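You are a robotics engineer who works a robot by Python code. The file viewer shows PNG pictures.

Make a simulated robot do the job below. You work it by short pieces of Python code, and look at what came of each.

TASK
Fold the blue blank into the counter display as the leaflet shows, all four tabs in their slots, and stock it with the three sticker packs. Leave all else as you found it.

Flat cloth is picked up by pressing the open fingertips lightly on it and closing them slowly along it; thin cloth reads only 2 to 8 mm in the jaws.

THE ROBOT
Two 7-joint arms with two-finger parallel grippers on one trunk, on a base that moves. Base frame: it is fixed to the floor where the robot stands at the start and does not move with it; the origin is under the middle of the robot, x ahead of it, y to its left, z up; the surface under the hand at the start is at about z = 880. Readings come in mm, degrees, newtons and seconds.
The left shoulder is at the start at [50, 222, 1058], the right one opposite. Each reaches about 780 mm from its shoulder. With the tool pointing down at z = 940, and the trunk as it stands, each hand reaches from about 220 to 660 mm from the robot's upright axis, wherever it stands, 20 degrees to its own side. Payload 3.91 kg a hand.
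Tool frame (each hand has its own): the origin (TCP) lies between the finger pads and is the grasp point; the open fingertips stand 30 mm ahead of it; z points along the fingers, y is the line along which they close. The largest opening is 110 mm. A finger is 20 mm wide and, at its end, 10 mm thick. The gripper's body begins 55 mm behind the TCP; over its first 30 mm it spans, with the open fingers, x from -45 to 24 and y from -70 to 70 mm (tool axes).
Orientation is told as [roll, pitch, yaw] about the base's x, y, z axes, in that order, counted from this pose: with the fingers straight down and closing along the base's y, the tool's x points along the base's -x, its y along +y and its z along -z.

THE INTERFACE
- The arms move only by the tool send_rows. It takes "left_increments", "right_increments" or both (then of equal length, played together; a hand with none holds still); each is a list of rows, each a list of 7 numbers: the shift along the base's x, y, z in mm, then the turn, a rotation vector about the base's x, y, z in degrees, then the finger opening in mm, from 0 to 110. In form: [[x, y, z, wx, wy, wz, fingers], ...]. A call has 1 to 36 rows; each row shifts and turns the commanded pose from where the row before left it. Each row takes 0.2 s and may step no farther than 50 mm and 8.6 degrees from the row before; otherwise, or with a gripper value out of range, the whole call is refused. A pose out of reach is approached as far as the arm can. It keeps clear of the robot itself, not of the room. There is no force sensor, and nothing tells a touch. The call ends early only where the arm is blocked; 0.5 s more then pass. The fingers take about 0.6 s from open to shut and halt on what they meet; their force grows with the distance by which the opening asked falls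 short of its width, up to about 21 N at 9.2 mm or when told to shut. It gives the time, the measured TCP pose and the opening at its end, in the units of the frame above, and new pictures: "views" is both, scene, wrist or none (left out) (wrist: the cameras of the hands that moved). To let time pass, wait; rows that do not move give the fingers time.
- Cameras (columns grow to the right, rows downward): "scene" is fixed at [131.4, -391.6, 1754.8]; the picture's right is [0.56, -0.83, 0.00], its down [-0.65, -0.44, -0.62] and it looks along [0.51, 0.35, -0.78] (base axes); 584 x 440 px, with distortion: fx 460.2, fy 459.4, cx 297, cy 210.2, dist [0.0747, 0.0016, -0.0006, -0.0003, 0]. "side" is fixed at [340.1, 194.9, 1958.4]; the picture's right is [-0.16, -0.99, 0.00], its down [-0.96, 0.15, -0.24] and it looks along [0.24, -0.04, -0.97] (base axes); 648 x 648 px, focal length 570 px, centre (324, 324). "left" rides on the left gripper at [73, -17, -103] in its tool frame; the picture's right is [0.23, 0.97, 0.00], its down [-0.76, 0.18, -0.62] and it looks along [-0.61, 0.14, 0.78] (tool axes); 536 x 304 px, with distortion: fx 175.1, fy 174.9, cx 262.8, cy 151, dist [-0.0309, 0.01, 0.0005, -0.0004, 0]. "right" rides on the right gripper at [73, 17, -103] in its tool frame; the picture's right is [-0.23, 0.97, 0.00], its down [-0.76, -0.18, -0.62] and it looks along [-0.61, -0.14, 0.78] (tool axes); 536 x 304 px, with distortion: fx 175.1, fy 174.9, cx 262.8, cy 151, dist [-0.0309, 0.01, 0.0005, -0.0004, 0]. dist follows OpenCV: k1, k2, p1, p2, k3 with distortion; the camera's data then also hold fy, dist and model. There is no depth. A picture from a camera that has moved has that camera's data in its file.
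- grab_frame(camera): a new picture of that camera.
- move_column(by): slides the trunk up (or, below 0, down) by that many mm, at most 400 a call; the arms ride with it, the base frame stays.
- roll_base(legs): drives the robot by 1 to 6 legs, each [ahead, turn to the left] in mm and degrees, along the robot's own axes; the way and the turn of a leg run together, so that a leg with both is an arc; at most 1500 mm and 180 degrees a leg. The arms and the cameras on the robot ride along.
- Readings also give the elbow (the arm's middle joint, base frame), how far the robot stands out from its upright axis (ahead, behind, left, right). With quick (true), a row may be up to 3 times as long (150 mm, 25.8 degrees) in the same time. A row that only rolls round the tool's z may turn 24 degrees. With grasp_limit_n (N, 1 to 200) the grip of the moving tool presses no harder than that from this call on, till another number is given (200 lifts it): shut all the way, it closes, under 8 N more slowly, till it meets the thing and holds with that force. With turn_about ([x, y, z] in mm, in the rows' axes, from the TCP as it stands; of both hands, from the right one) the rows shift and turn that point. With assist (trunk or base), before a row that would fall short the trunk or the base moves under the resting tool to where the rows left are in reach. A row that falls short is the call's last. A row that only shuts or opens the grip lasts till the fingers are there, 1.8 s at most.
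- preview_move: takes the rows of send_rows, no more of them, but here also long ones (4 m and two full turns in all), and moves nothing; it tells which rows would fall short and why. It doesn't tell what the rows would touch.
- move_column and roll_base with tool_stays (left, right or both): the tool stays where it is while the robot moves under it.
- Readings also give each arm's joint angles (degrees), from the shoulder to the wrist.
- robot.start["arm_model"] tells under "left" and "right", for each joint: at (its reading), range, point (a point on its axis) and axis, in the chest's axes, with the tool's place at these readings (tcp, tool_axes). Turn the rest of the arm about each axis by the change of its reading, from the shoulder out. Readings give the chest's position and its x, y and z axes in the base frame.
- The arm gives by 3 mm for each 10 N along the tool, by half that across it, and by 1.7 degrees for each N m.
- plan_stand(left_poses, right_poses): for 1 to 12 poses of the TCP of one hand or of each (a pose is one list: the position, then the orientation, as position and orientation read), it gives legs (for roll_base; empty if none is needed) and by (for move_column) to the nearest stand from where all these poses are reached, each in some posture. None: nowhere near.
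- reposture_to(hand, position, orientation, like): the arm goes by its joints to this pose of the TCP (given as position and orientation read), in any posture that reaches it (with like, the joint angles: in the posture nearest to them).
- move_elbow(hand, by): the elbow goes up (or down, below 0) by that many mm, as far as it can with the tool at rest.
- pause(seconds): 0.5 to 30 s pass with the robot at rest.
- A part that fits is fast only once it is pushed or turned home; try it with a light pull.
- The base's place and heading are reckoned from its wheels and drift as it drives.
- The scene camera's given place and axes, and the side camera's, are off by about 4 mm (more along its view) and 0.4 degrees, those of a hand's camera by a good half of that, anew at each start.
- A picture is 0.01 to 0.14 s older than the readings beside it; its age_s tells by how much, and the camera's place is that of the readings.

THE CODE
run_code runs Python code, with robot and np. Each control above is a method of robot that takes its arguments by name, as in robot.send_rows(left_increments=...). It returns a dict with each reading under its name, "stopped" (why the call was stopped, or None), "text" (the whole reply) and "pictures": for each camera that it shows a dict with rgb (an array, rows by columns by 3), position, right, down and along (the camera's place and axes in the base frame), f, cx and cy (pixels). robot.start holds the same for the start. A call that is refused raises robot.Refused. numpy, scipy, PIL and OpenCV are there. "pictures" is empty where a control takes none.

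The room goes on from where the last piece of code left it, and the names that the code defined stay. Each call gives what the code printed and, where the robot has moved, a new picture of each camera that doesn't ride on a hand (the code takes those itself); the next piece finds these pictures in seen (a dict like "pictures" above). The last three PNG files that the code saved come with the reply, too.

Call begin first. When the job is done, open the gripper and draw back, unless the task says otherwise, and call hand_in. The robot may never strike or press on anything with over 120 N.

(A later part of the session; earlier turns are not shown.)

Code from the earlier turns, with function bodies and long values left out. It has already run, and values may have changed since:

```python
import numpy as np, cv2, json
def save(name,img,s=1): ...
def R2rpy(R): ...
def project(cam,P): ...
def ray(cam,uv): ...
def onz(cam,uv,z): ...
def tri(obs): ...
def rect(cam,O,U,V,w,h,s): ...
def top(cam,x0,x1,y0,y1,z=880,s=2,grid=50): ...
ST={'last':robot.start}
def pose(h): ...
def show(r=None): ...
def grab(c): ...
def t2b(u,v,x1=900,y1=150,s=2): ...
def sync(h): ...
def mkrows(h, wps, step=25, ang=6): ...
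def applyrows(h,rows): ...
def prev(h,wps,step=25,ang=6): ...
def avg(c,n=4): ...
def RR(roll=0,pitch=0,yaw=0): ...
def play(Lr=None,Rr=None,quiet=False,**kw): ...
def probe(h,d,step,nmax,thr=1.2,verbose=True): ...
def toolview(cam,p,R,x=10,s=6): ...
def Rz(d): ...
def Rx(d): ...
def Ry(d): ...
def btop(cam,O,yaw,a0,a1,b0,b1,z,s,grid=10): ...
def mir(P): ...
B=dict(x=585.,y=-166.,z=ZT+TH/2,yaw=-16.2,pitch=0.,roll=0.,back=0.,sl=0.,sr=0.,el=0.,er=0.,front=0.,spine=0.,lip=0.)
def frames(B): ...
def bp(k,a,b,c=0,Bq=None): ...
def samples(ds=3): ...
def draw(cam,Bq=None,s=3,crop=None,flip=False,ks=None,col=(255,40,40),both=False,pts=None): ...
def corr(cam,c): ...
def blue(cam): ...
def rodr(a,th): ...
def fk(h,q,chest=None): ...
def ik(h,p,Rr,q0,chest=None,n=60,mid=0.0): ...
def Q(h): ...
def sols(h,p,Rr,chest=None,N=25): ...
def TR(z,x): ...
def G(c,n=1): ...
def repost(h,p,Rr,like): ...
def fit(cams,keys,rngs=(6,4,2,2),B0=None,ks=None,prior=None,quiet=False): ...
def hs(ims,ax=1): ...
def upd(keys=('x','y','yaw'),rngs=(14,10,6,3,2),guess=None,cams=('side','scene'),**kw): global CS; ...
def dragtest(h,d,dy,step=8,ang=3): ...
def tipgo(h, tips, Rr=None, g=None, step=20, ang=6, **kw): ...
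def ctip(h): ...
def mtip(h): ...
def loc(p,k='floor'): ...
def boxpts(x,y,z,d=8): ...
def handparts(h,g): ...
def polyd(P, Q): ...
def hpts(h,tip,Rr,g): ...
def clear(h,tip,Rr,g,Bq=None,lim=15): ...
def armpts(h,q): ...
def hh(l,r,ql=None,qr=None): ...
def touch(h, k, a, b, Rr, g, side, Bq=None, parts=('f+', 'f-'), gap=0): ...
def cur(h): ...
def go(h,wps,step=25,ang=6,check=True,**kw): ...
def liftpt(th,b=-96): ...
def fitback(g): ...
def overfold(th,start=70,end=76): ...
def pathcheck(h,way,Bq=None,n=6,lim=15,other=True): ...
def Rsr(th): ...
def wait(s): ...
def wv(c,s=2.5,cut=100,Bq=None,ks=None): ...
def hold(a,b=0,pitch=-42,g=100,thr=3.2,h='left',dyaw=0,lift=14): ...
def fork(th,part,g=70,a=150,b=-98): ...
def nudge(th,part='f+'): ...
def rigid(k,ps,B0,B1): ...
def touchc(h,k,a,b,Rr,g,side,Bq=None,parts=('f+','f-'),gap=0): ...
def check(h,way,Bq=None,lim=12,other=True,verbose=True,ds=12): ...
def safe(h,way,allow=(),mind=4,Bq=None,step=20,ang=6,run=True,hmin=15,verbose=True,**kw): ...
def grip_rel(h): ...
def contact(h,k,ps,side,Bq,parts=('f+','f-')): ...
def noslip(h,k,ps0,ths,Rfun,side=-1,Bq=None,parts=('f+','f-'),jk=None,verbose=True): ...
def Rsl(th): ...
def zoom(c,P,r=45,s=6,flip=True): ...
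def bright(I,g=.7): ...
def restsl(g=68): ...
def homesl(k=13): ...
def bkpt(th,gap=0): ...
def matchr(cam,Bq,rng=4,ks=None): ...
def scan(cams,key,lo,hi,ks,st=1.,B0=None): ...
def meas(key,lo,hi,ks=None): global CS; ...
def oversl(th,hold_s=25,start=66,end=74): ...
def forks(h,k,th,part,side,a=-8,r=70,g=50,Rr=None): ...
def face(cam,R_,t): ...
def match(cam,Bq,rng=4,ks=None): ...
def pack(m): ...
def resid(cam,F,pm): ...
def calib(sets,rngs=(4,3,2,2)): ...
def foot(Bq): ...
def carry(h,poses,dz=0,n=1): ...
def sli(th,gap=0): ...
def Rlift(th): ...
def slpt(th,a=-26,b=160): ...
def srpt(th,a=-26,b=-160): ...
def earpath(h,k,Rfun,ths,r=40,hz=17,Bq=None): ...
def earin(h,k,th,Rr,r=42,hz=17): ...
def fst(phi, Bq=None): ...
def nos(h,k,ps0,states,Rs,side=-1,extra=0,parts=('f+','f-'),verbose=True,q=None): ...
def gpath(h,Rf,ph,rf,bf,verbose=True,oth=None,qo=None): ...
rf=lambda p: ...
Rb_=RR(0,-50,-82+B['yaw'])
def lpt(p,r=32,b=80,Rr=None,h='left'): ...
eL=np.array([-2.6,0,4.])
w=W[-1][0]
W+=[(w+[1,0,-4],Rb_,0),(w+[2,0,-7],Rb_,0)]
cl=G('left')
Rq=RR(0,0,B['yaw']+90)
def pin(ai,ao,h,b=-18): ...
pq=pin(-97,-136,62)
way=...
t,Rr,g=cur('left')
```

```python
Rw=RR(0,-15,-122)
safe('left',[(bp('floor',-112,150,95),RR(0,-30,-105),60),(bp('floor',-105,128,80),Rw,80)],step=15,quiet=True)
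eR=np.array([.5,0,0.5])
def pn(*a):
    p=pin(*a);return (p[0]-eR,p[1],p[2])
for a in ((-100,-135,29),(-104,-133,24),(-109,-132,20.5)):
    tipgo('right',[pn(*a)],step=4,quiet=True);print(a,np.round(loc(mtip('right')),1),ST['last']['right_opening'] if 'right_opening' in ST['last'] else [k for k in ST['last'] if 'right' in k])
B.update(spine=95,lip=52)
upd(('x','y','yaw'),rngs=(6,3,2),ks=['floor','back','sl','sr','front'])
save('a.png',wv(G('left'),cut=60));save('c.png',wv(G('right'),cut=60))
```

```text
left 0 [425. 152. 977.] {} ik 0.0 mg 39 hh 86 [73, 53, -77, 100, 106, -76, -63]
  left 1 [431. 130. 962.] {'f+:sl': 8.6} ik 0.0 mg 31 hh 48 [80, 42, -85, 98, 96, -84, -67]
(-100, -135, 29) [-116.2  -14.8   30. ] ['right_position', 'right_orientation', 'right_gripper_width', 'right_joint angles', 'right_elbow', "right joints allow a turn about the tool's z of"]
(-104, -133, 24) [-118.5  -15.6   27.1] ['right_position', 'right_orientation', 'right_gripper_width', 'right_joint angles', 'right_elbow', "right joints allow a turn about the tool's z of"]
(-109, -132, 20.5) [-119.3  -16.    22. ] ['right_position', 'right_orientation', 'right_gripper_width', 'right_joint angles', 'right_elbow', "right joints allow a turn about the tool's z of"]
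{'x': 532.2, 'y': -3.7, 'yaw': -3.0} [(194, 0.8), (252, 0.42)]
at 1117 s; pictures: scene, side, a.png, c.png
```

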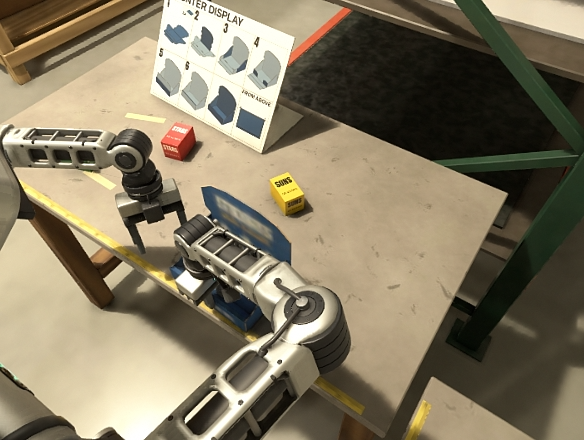

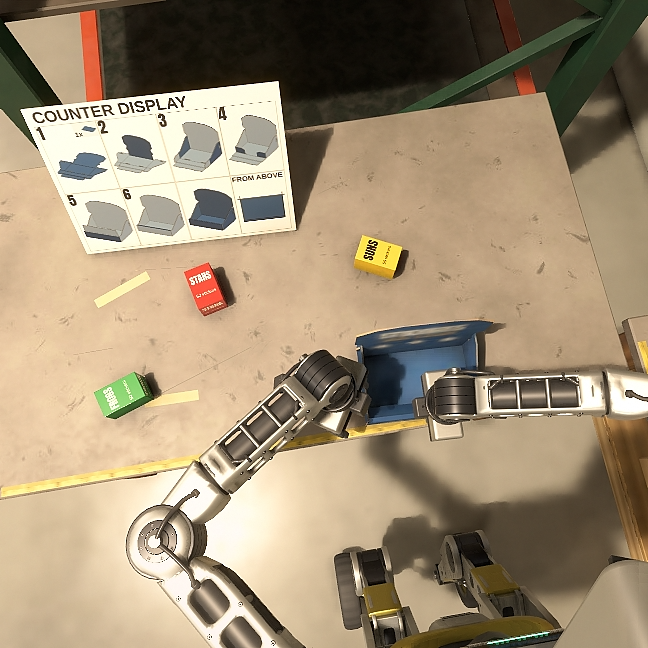

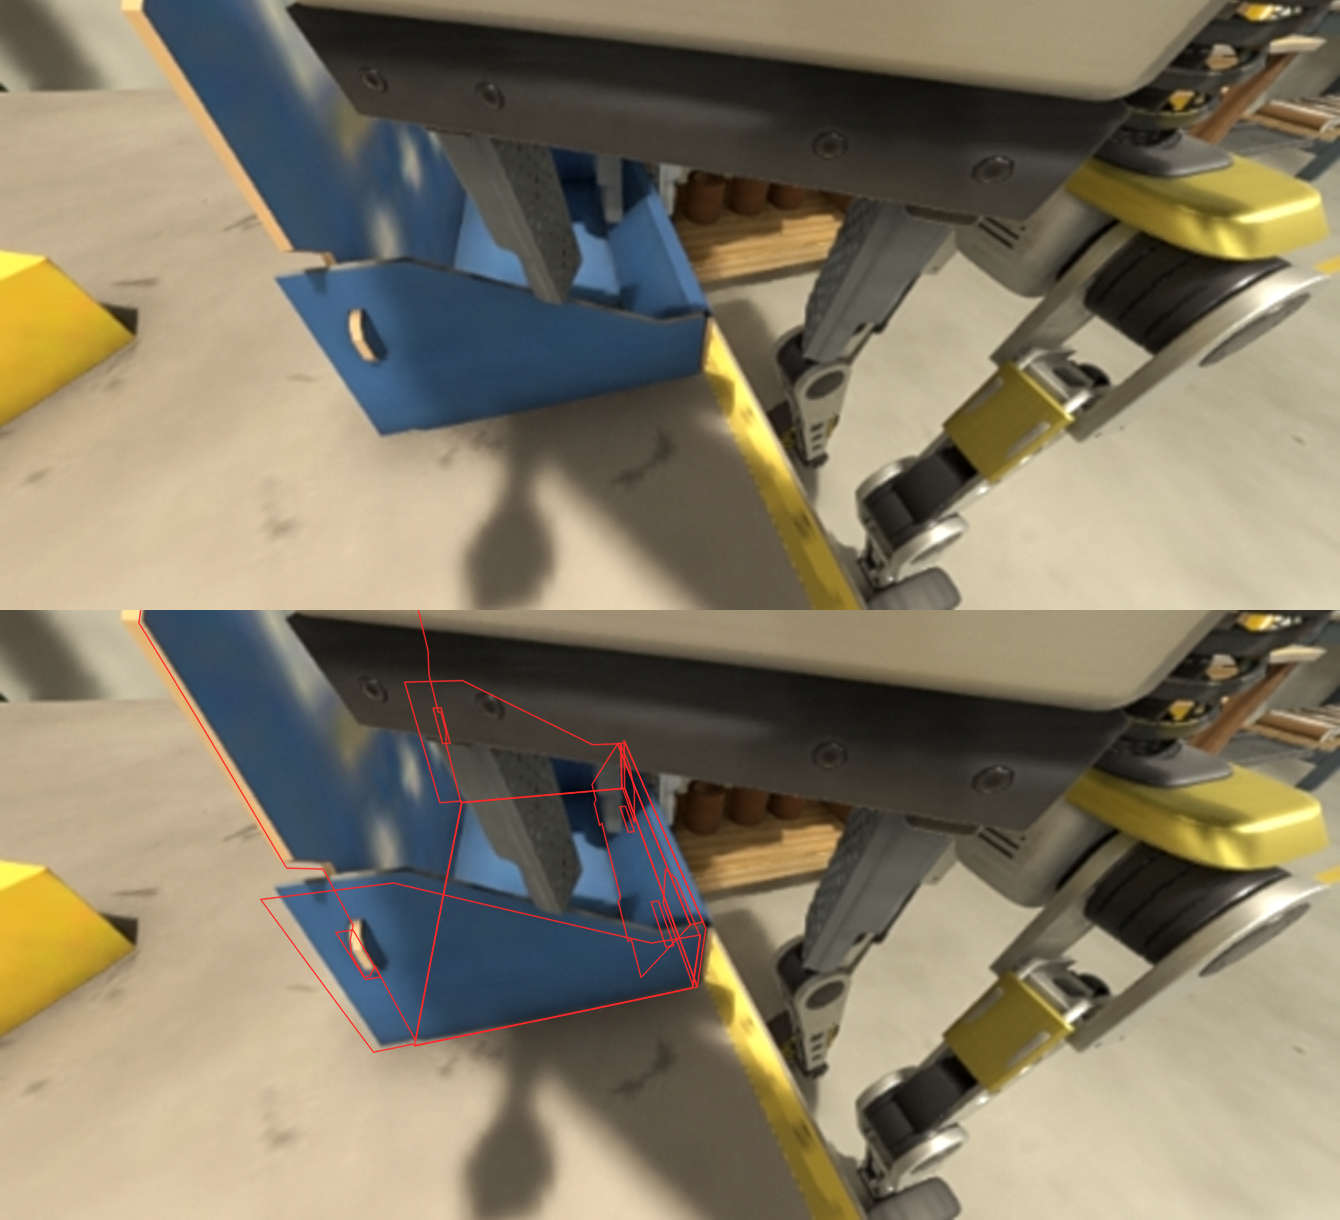

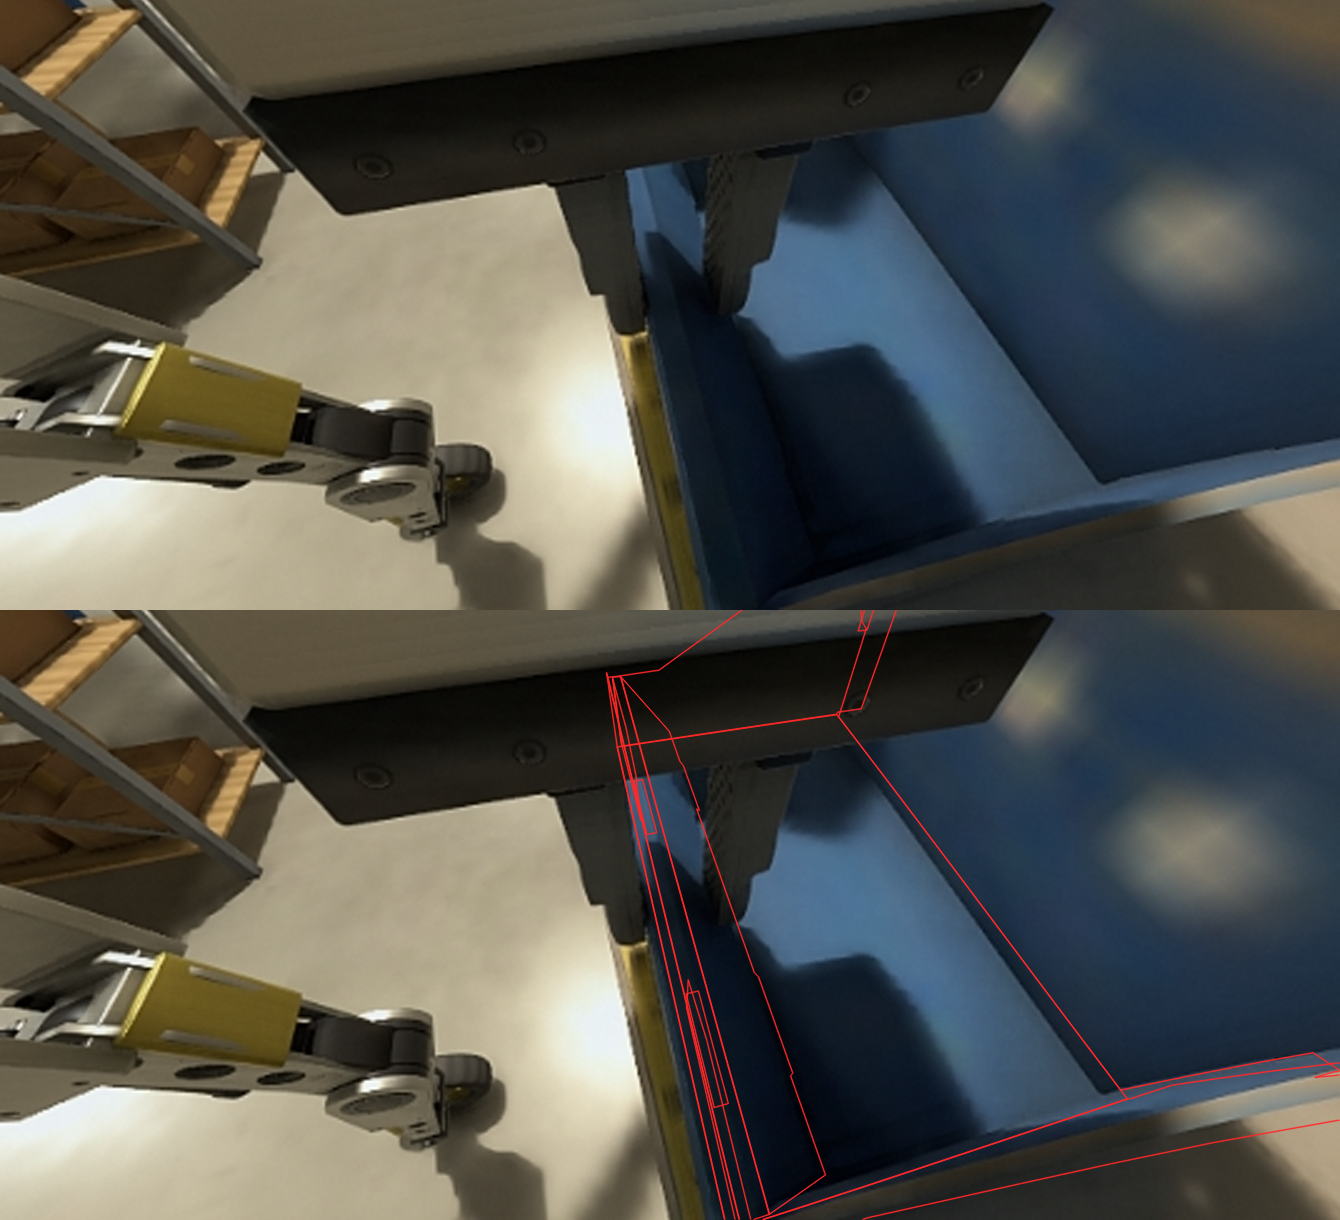

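```python
print(ST['last']['right_gripper_width'],ST['last']['right_orientation'])
CS={c:G(c) for c in('side','scene','left','right')}
Bq=fit(list(CS.values()),['x','y','yaw','pitch','back','sl','sr'],rngs=(6,4,3,2),B0={**B,'x':530,'sl':92,'sr':92},ks=['floor','back','sl','sr','front'])
save('a.png',wv(CS['left'],cut=60,Bq=Bq));save('b.png',hs([draw(CS['side'],Bq,s=3,crop='auto',both=True),draw(CS['scene'],Bq,s=3,crop='auto',both=True)],0));save('c.png',wv(CS['right'],cut=60,Bq=Bq))
```

```text
23.0 [-0.3, 0.1, 87.1]
{'x': 527.5, 'y': -4.8, 'yaw': -3.4, 'pitch': 1.6, 'back': 90.9, 'sl': 92.0, 'sr': 92.1} [(196, 0.37), (221, 0.31), (257, 0.57), (77, 1.12)]
at 1117 s; pictures: a.png, b.png, c.png
```

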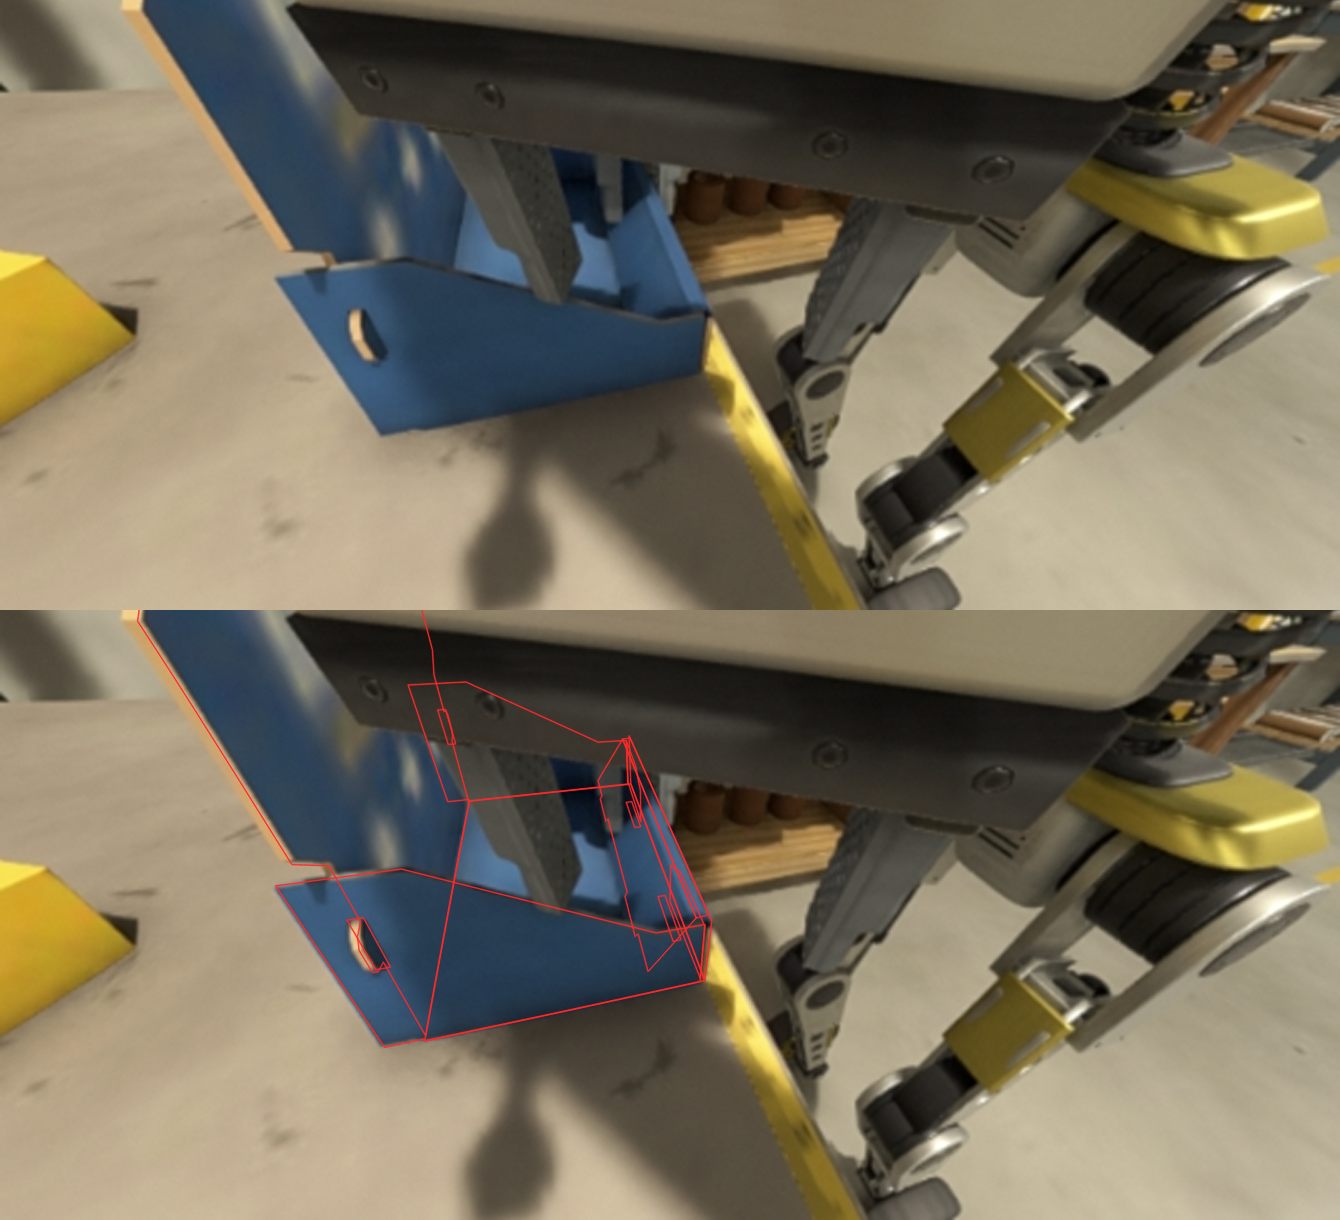

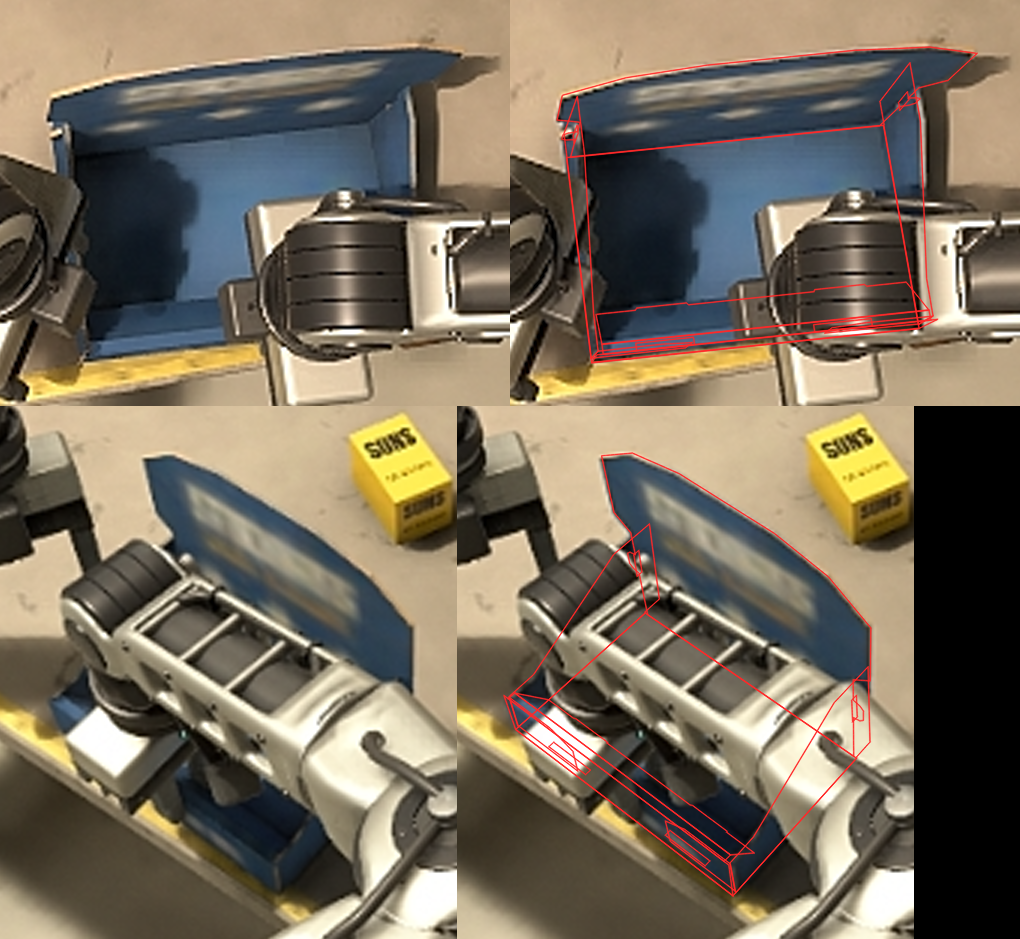

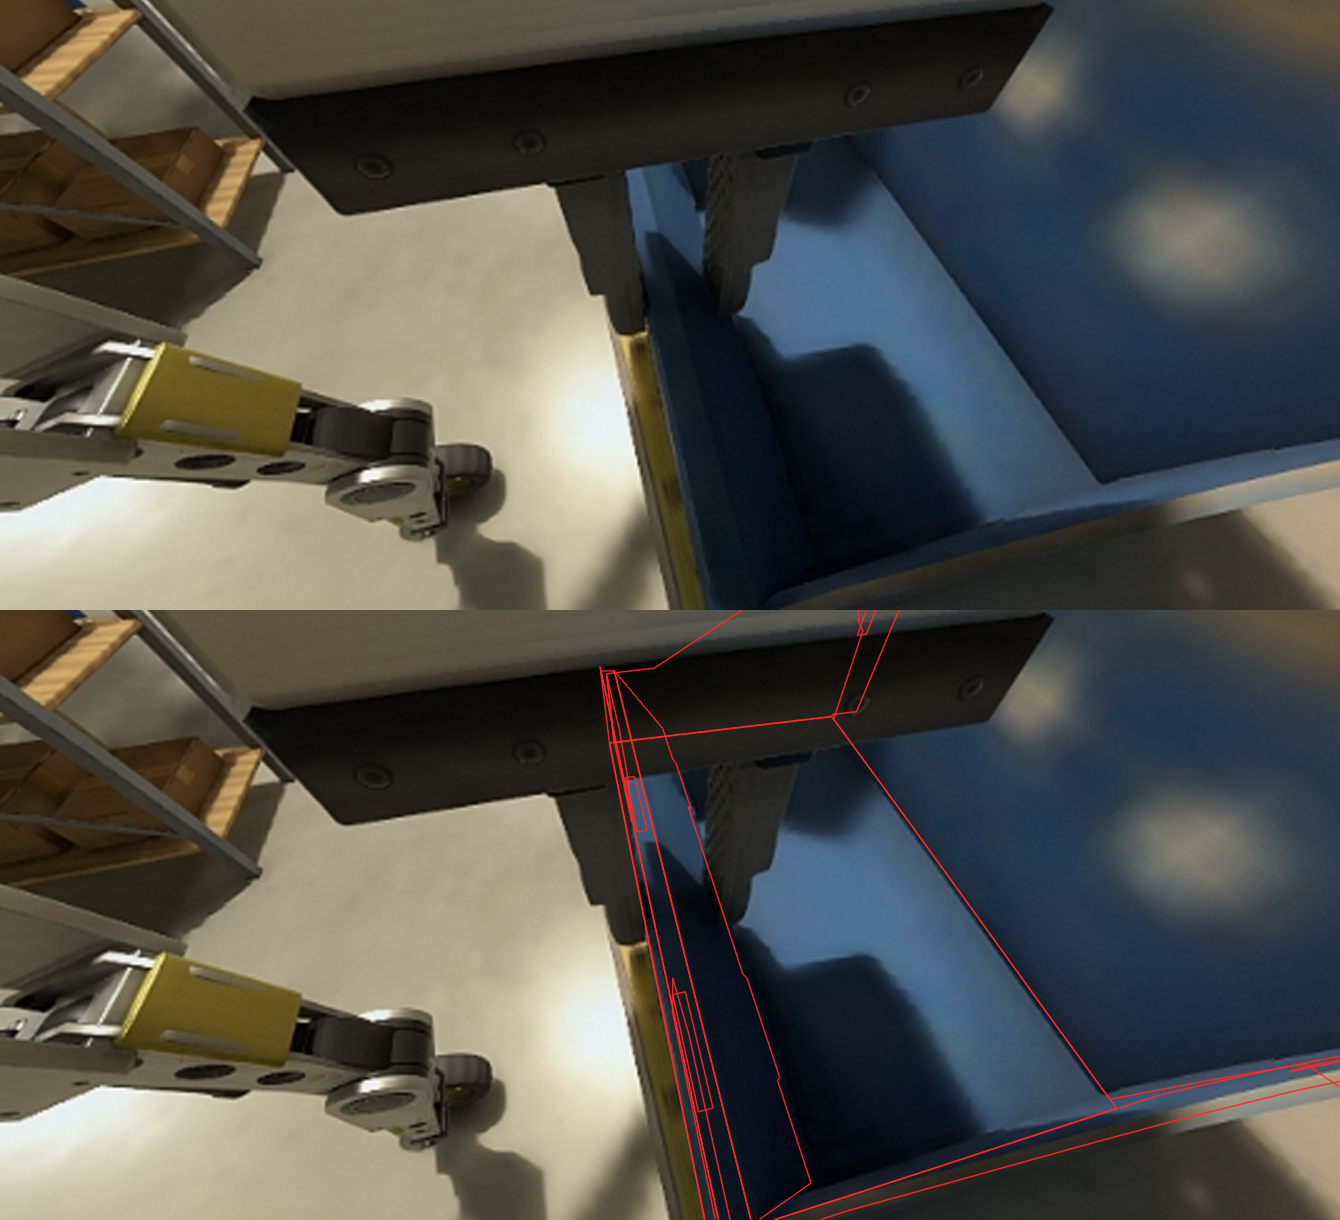

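```python
B.update(x=529.,y=-3.4,yaw=-2.9,sl=91.5,sr=91.5)
for a in ((-109,-132,18),(-113.5,-131.5,15.5),(-117.5,-131.5,14)):
    tipgo('right',[pn(*a)],step=3,quiet=True);print(a,np.round(loc(mtip('right')),1),ST['last']['right_gripper_width'],ST['last']['right_orientation'])
B.update(spine=98,lip=68)
CS={c:G(c) for c in('side','scene','left','right')}
Bq=fit(list(CS.values()),['x','y','yaw','pitch','back','sl','sr'],rngs=(6,4,3,2),ks=['floor','back','sl','sr','front'])
save('a.png',hs([bright(zoom(CS['left'],bp('floor',-115,40,10),r=45,s=7)),bright(zoom(CS['right'],bp('floor',-115,-55,5),r=45,s=7))]));save('c.png',wv(CS['right'],cut=60,Bq=Bq))
```

```text
(-109, -132, 18) [-119.3  -15.6   21. ] 22.9 [-0.3, 0.1, 87.1]
(-113.5, -131.5, 15.5) [-121.7  -15.5   17.5] 20.4 [-0.3, 0.2, 87.1]
(-117.5, -131.5, 14) [-121.9  -15.5   17.4] 19.9 [-0.4, 0.2, 87.1]
{'x': 526.8, 'y': -4.7, 'yaw': -3.4, 'pitch': 1.7, 'back': 90.7, 'sl': 92.0, 'sr': 92.1} [(189, 0.37), (224, 0.32), (253, 0.5), (61, 1.42)]
at 1119 s; pictures: scene, side, a.png, c.png
```

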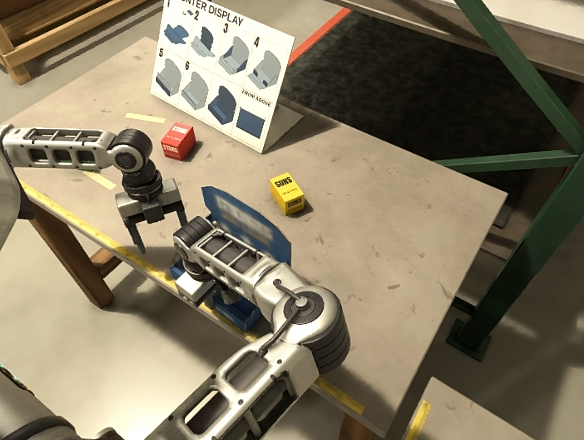

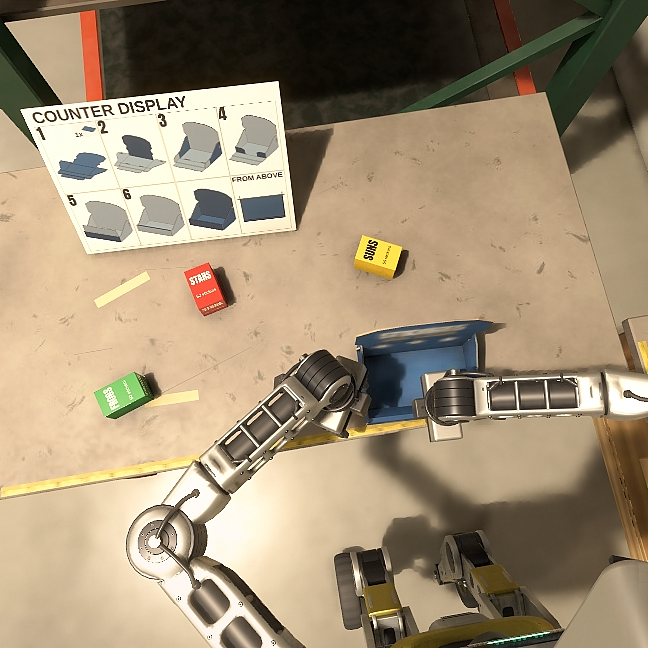

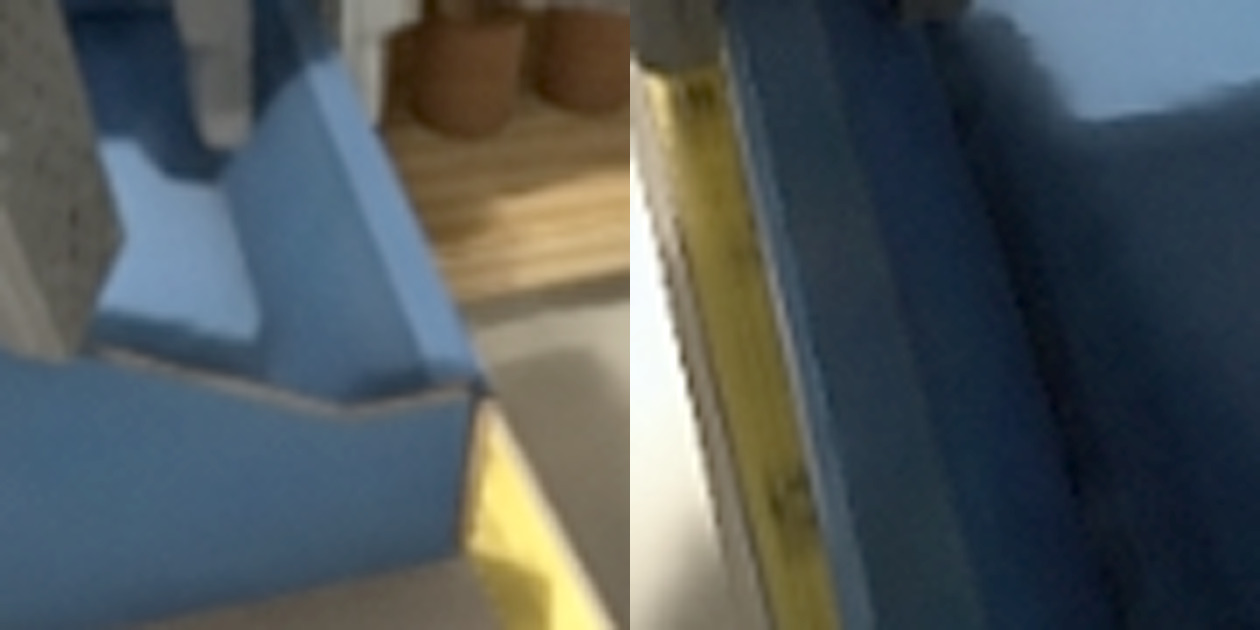

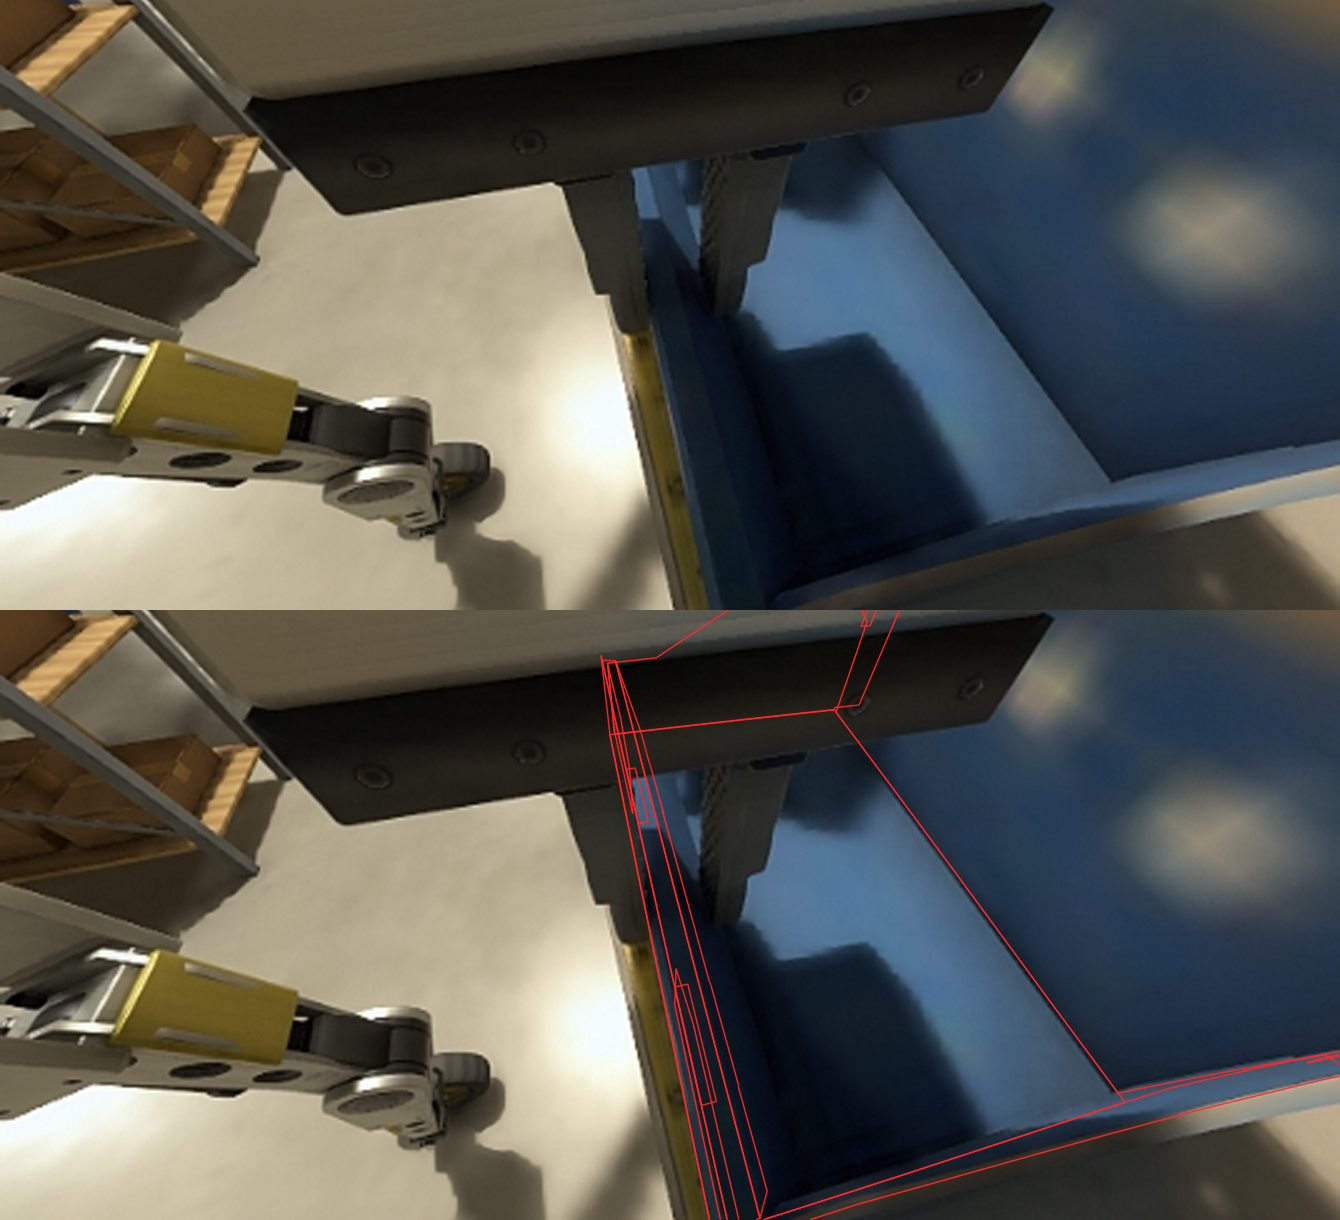

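```python
for a in ((-109,-133,13),(-106,-133,8),(-106,-133,3.5)):
    tipgo('right',[pn(*a)],step=3,quiet=True);print(a,np.round(loc(mtip('right')),1),ST['last']['right_gripper_width'],ST['last']['right_orientation'])
CS={c:G(c) for c in('side','scene','left','right')}
Bq=fit(list(CS.values()),['x','y','yaw','pitch','back','sl','sr'],rngs=(6,4,3,2),ks=['floor','back','sl','sr','front'])
save('a.png',hs([bright(zoom(CS['left'],bp('floor',-115,30,10),r=45,s=7)),bright(zoom(CS['right'],bp('floor',-115,-35,5),r=45,s=7))]));save('c.png',wv(CS['right'],cut=60,Bq=Bq))
```

```text
(-109, -133, 13) [-121.2  -16.    12.2] 25.9 [0.2, 0.2, 87.1]
(-106, -133, 8) [-119.9  -15.6    9.1] 27.5 [0.1, 0.1, 87.0]
(-106, -133, 3.5) [-121.3  -14.8    2.9] 28.1 [0.2, 0.1, 87.0]
{'x': 524.1, 'y': -4.6, 'yaw': -3.6, 'pitch': 1.7, 'back': 90.7, 'sl': 92.1, 'sr': 91.6} [(193, 0.34), (237, 0.31), (248, 0.51), (49, 0.22)]
at 1121 s; pictures: scene, side, a.png, c.png
```

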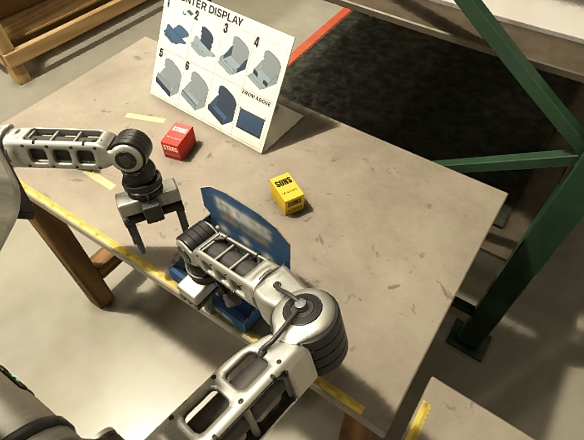

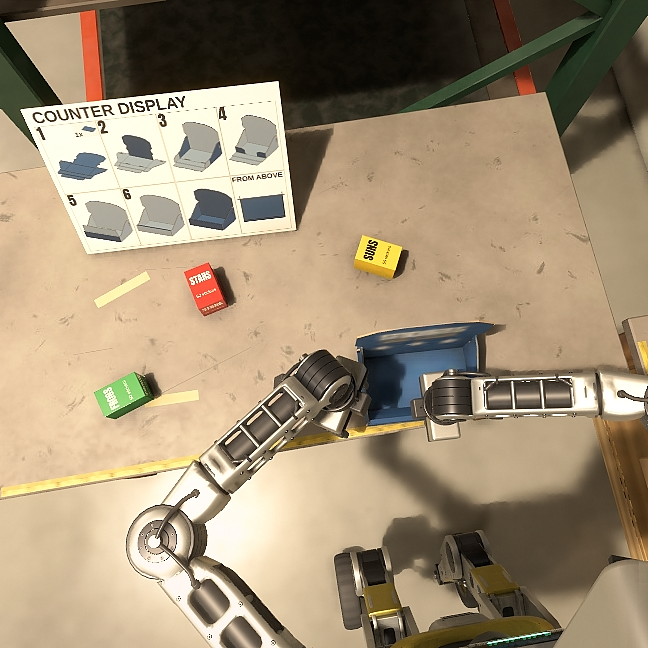

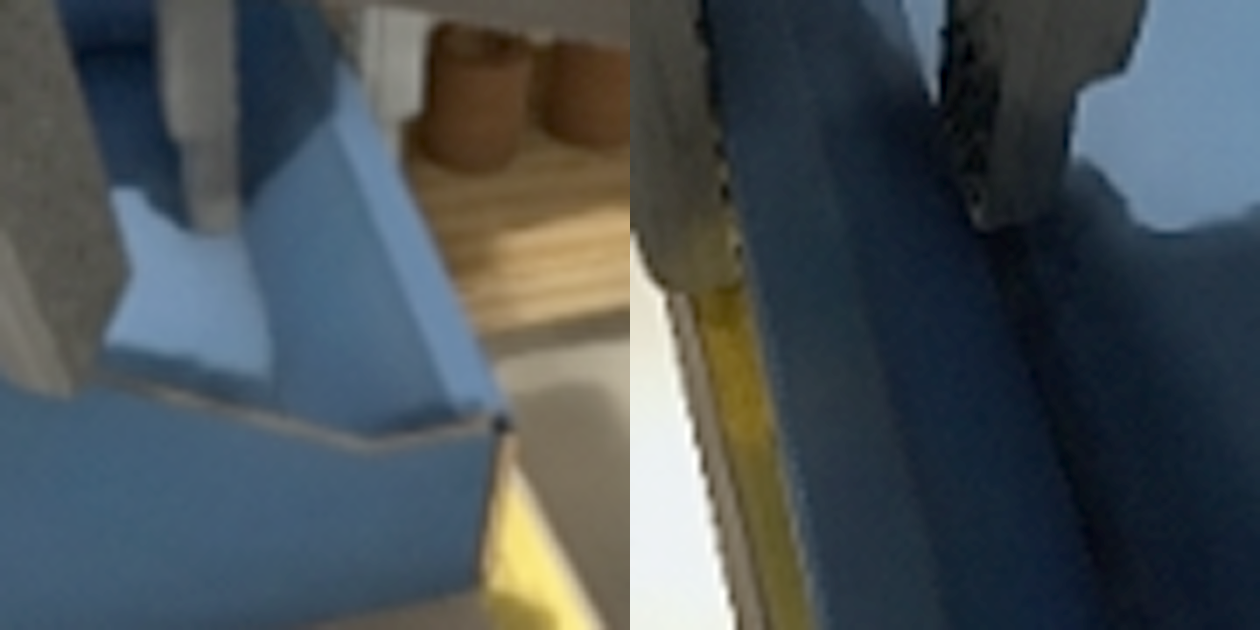

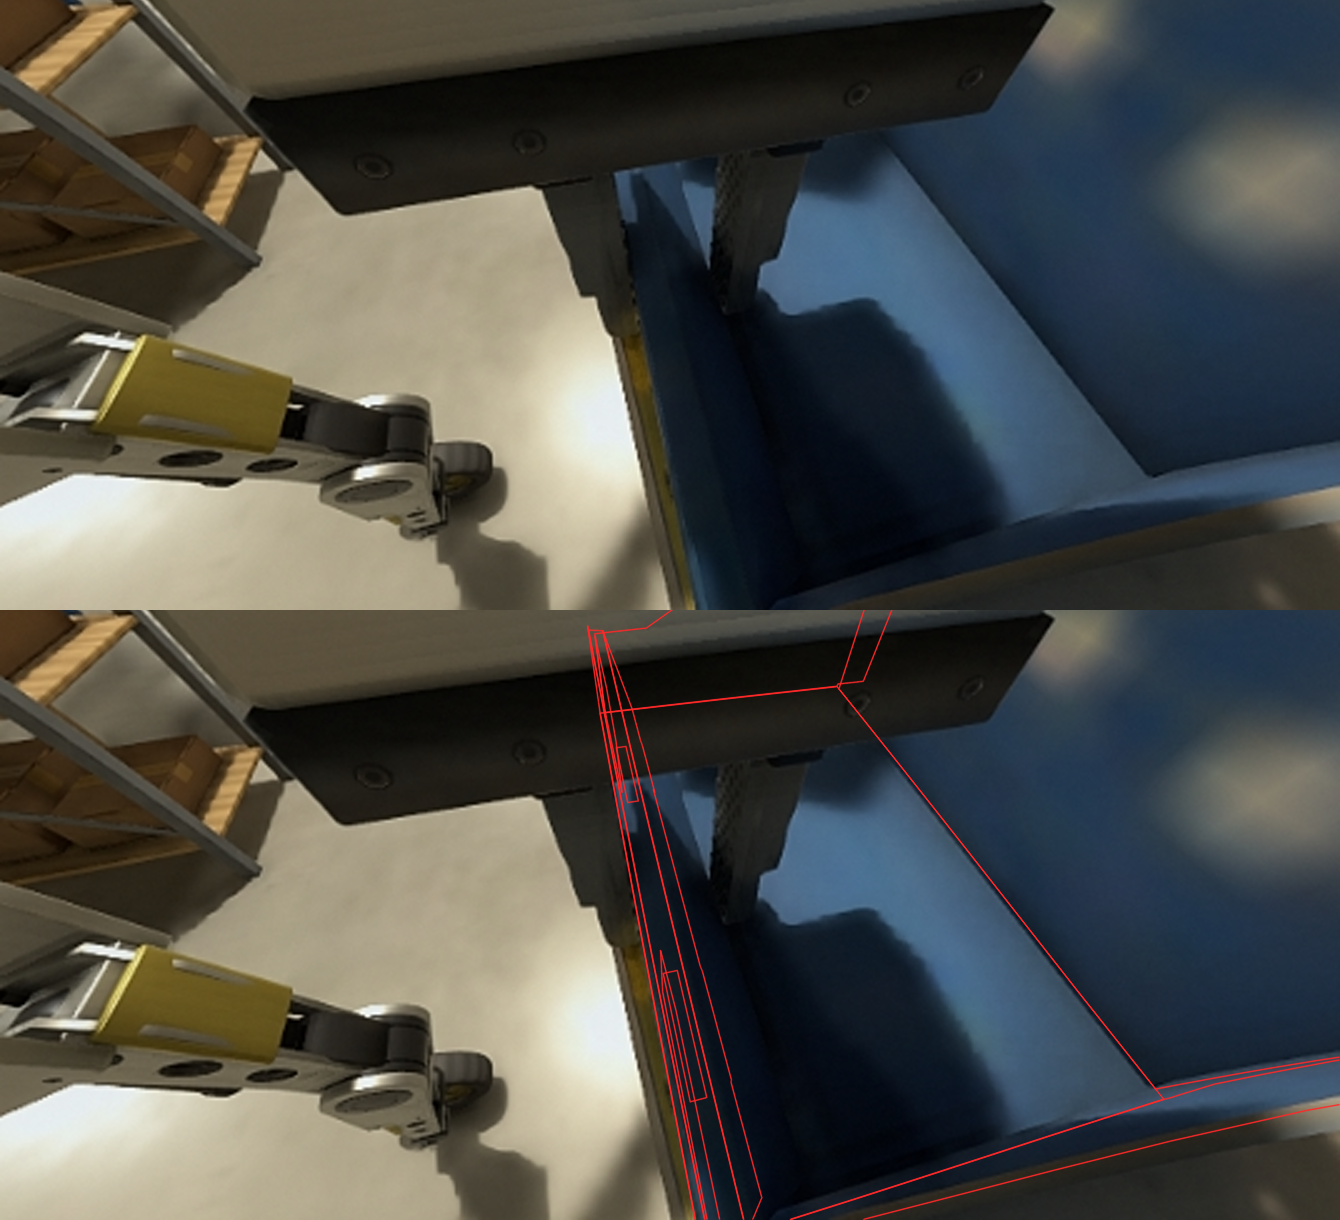

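```python
for g,gm in ((22,24),(16,21),(10,16)):
    p=pn(-134.5+gm,-134.5,4.2)
    tipgo('right',[(p[0],p[1],g)],step=3,quiet=True);wait(1);print(g,np.round(loc(mtip('right')),1),ST['last']['right_gripper_width'],ST['last']['right_orientation'])
CS={c:G(c) for c in('side','scene','left','right')}
save('a.png',hs([bright(zoom(CS['left'],bp('floor',-120,30,10),r=45,s=7)),bright(zoom(CS['right'],bp('floor',-120,-35,5),r=45,s=7))]))
```

```text
22 [-122.2  -15.6    2.9] 25.7 [-0.1, 0.1, 86.9]
16 [-122.6  -15.7    6.4] 22.9 [-0.9, 0.1, 87.0]
10 [-124.8  -15.1    3.6] 21.4 [-0.9, 0.1, 87.0]
at 1126 s; pictures: scene, side, a.png
```

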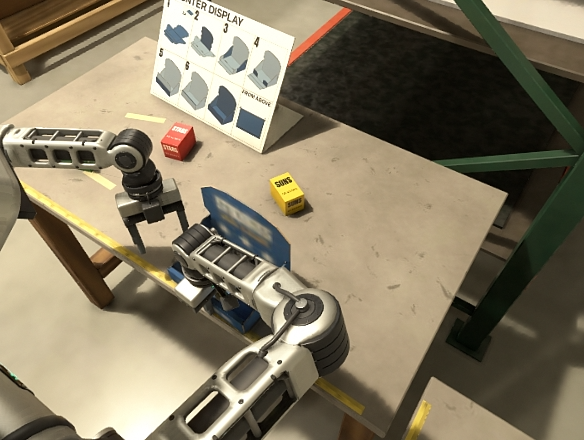

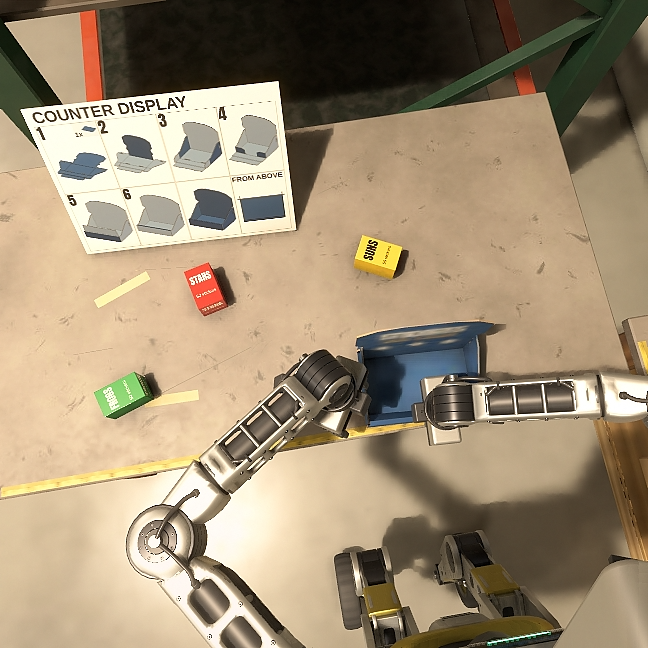

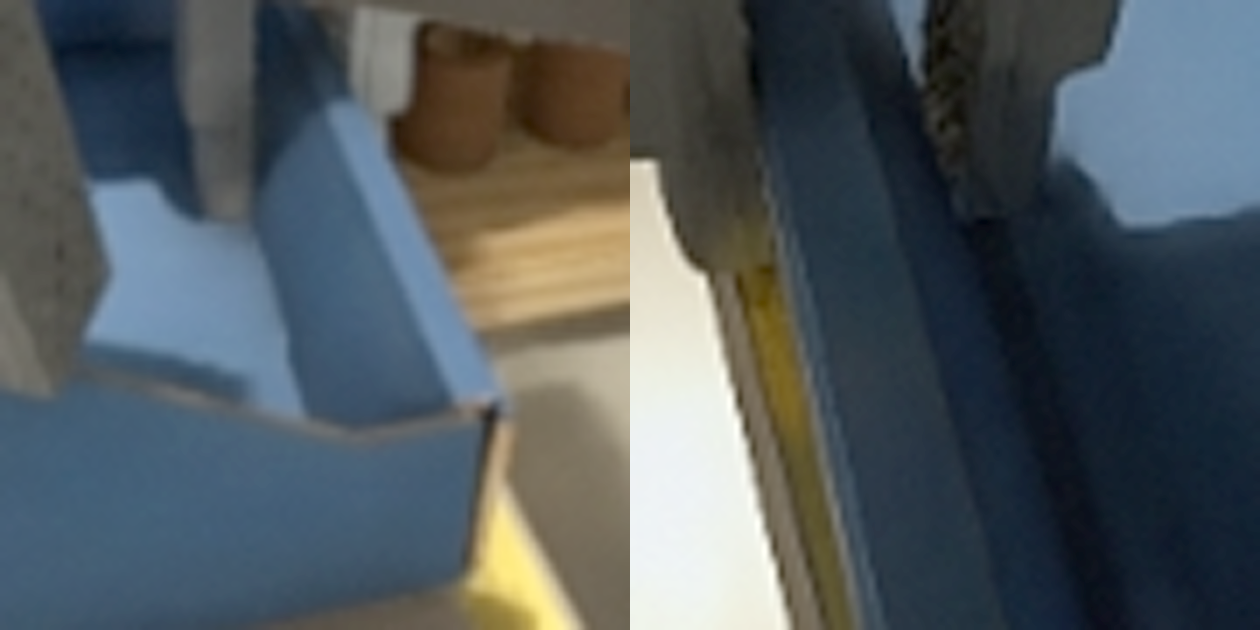

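```python
CS={c:G(c) for c in('side','scene','left','right')}
Bq=fit(list(CS.values()),['x','y','yaw','pitch','back','sl','sr','front'],rngs=(6,4,3,2),B0={**B,'x':525,'pitch':1.7,'yaw':-3.5},ks=['floor','back','sl','sr','front'])
Bq.update(spine=108,lip=55)
Rl2=RR(0,-20,B['yaw']-90.5)
c=bp('floor',-123,62,11)
way=[(bp('floor',-120,115,85),RR(0,-20,-105),45),(c+[0,12,62],Rl2,34),(c+[0,0,25],Rl2,34),(c,Rl2,34)]
safe('left',way,Bq=Bq,run=False,allow=('lip','front','floor','spine','table'),hmin=12)
save('c.png',wv(CS['left'],cut=60,Bq=Bq))
```

```text
{'x': 522.7, 'y': -4.8, 'yaw': -3.5, 'pitch': 2.3, 'back': 90.6, 'sl': 91.7, 'sr': 90.9, 'front': 87.0} [(190, 0.22), (263, 0.38), (238, 0.47), (49, 0.57)]
  left 0 [415. 118. 967.] {} ik 0.0 mg 36 hh 58 [80, 47, -85, 105, 97, -76, -49]
  left 1 [409.  77. 955.] {} ik 0.0 mg 35 hh 35 [78, 42, -86, 109, 90, -71, -29]
  left 2 [409.  65. 918.] {'f-:front': 3.0, 'f-:spine': 3.7, 'f-:el': 7.4, 'f-:lip': 8.8} ik 0.0 mg 36 hh 22 [73, 40, -87, 106, 85, -68, -29]
  left 3 [409.  65. 893.] {'f-:el': 6.4, 'f-:front': 3.0, 'f-:spine': 3.7, 'f-:lip': 8.8, 'f+:floor': 2.5, 'f+:sl': 9.5, 'f+:lip': 10.2, 'f+:table': 8.3, 'f-:floor': 4.8, 'f-:table': 8.3, 'body:sl': 9.5} ik 0.0 mg 39 hh 21 [70, 39, -88, 104, 82, -66, -30]
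at 1126 s; pictures: c.png
```

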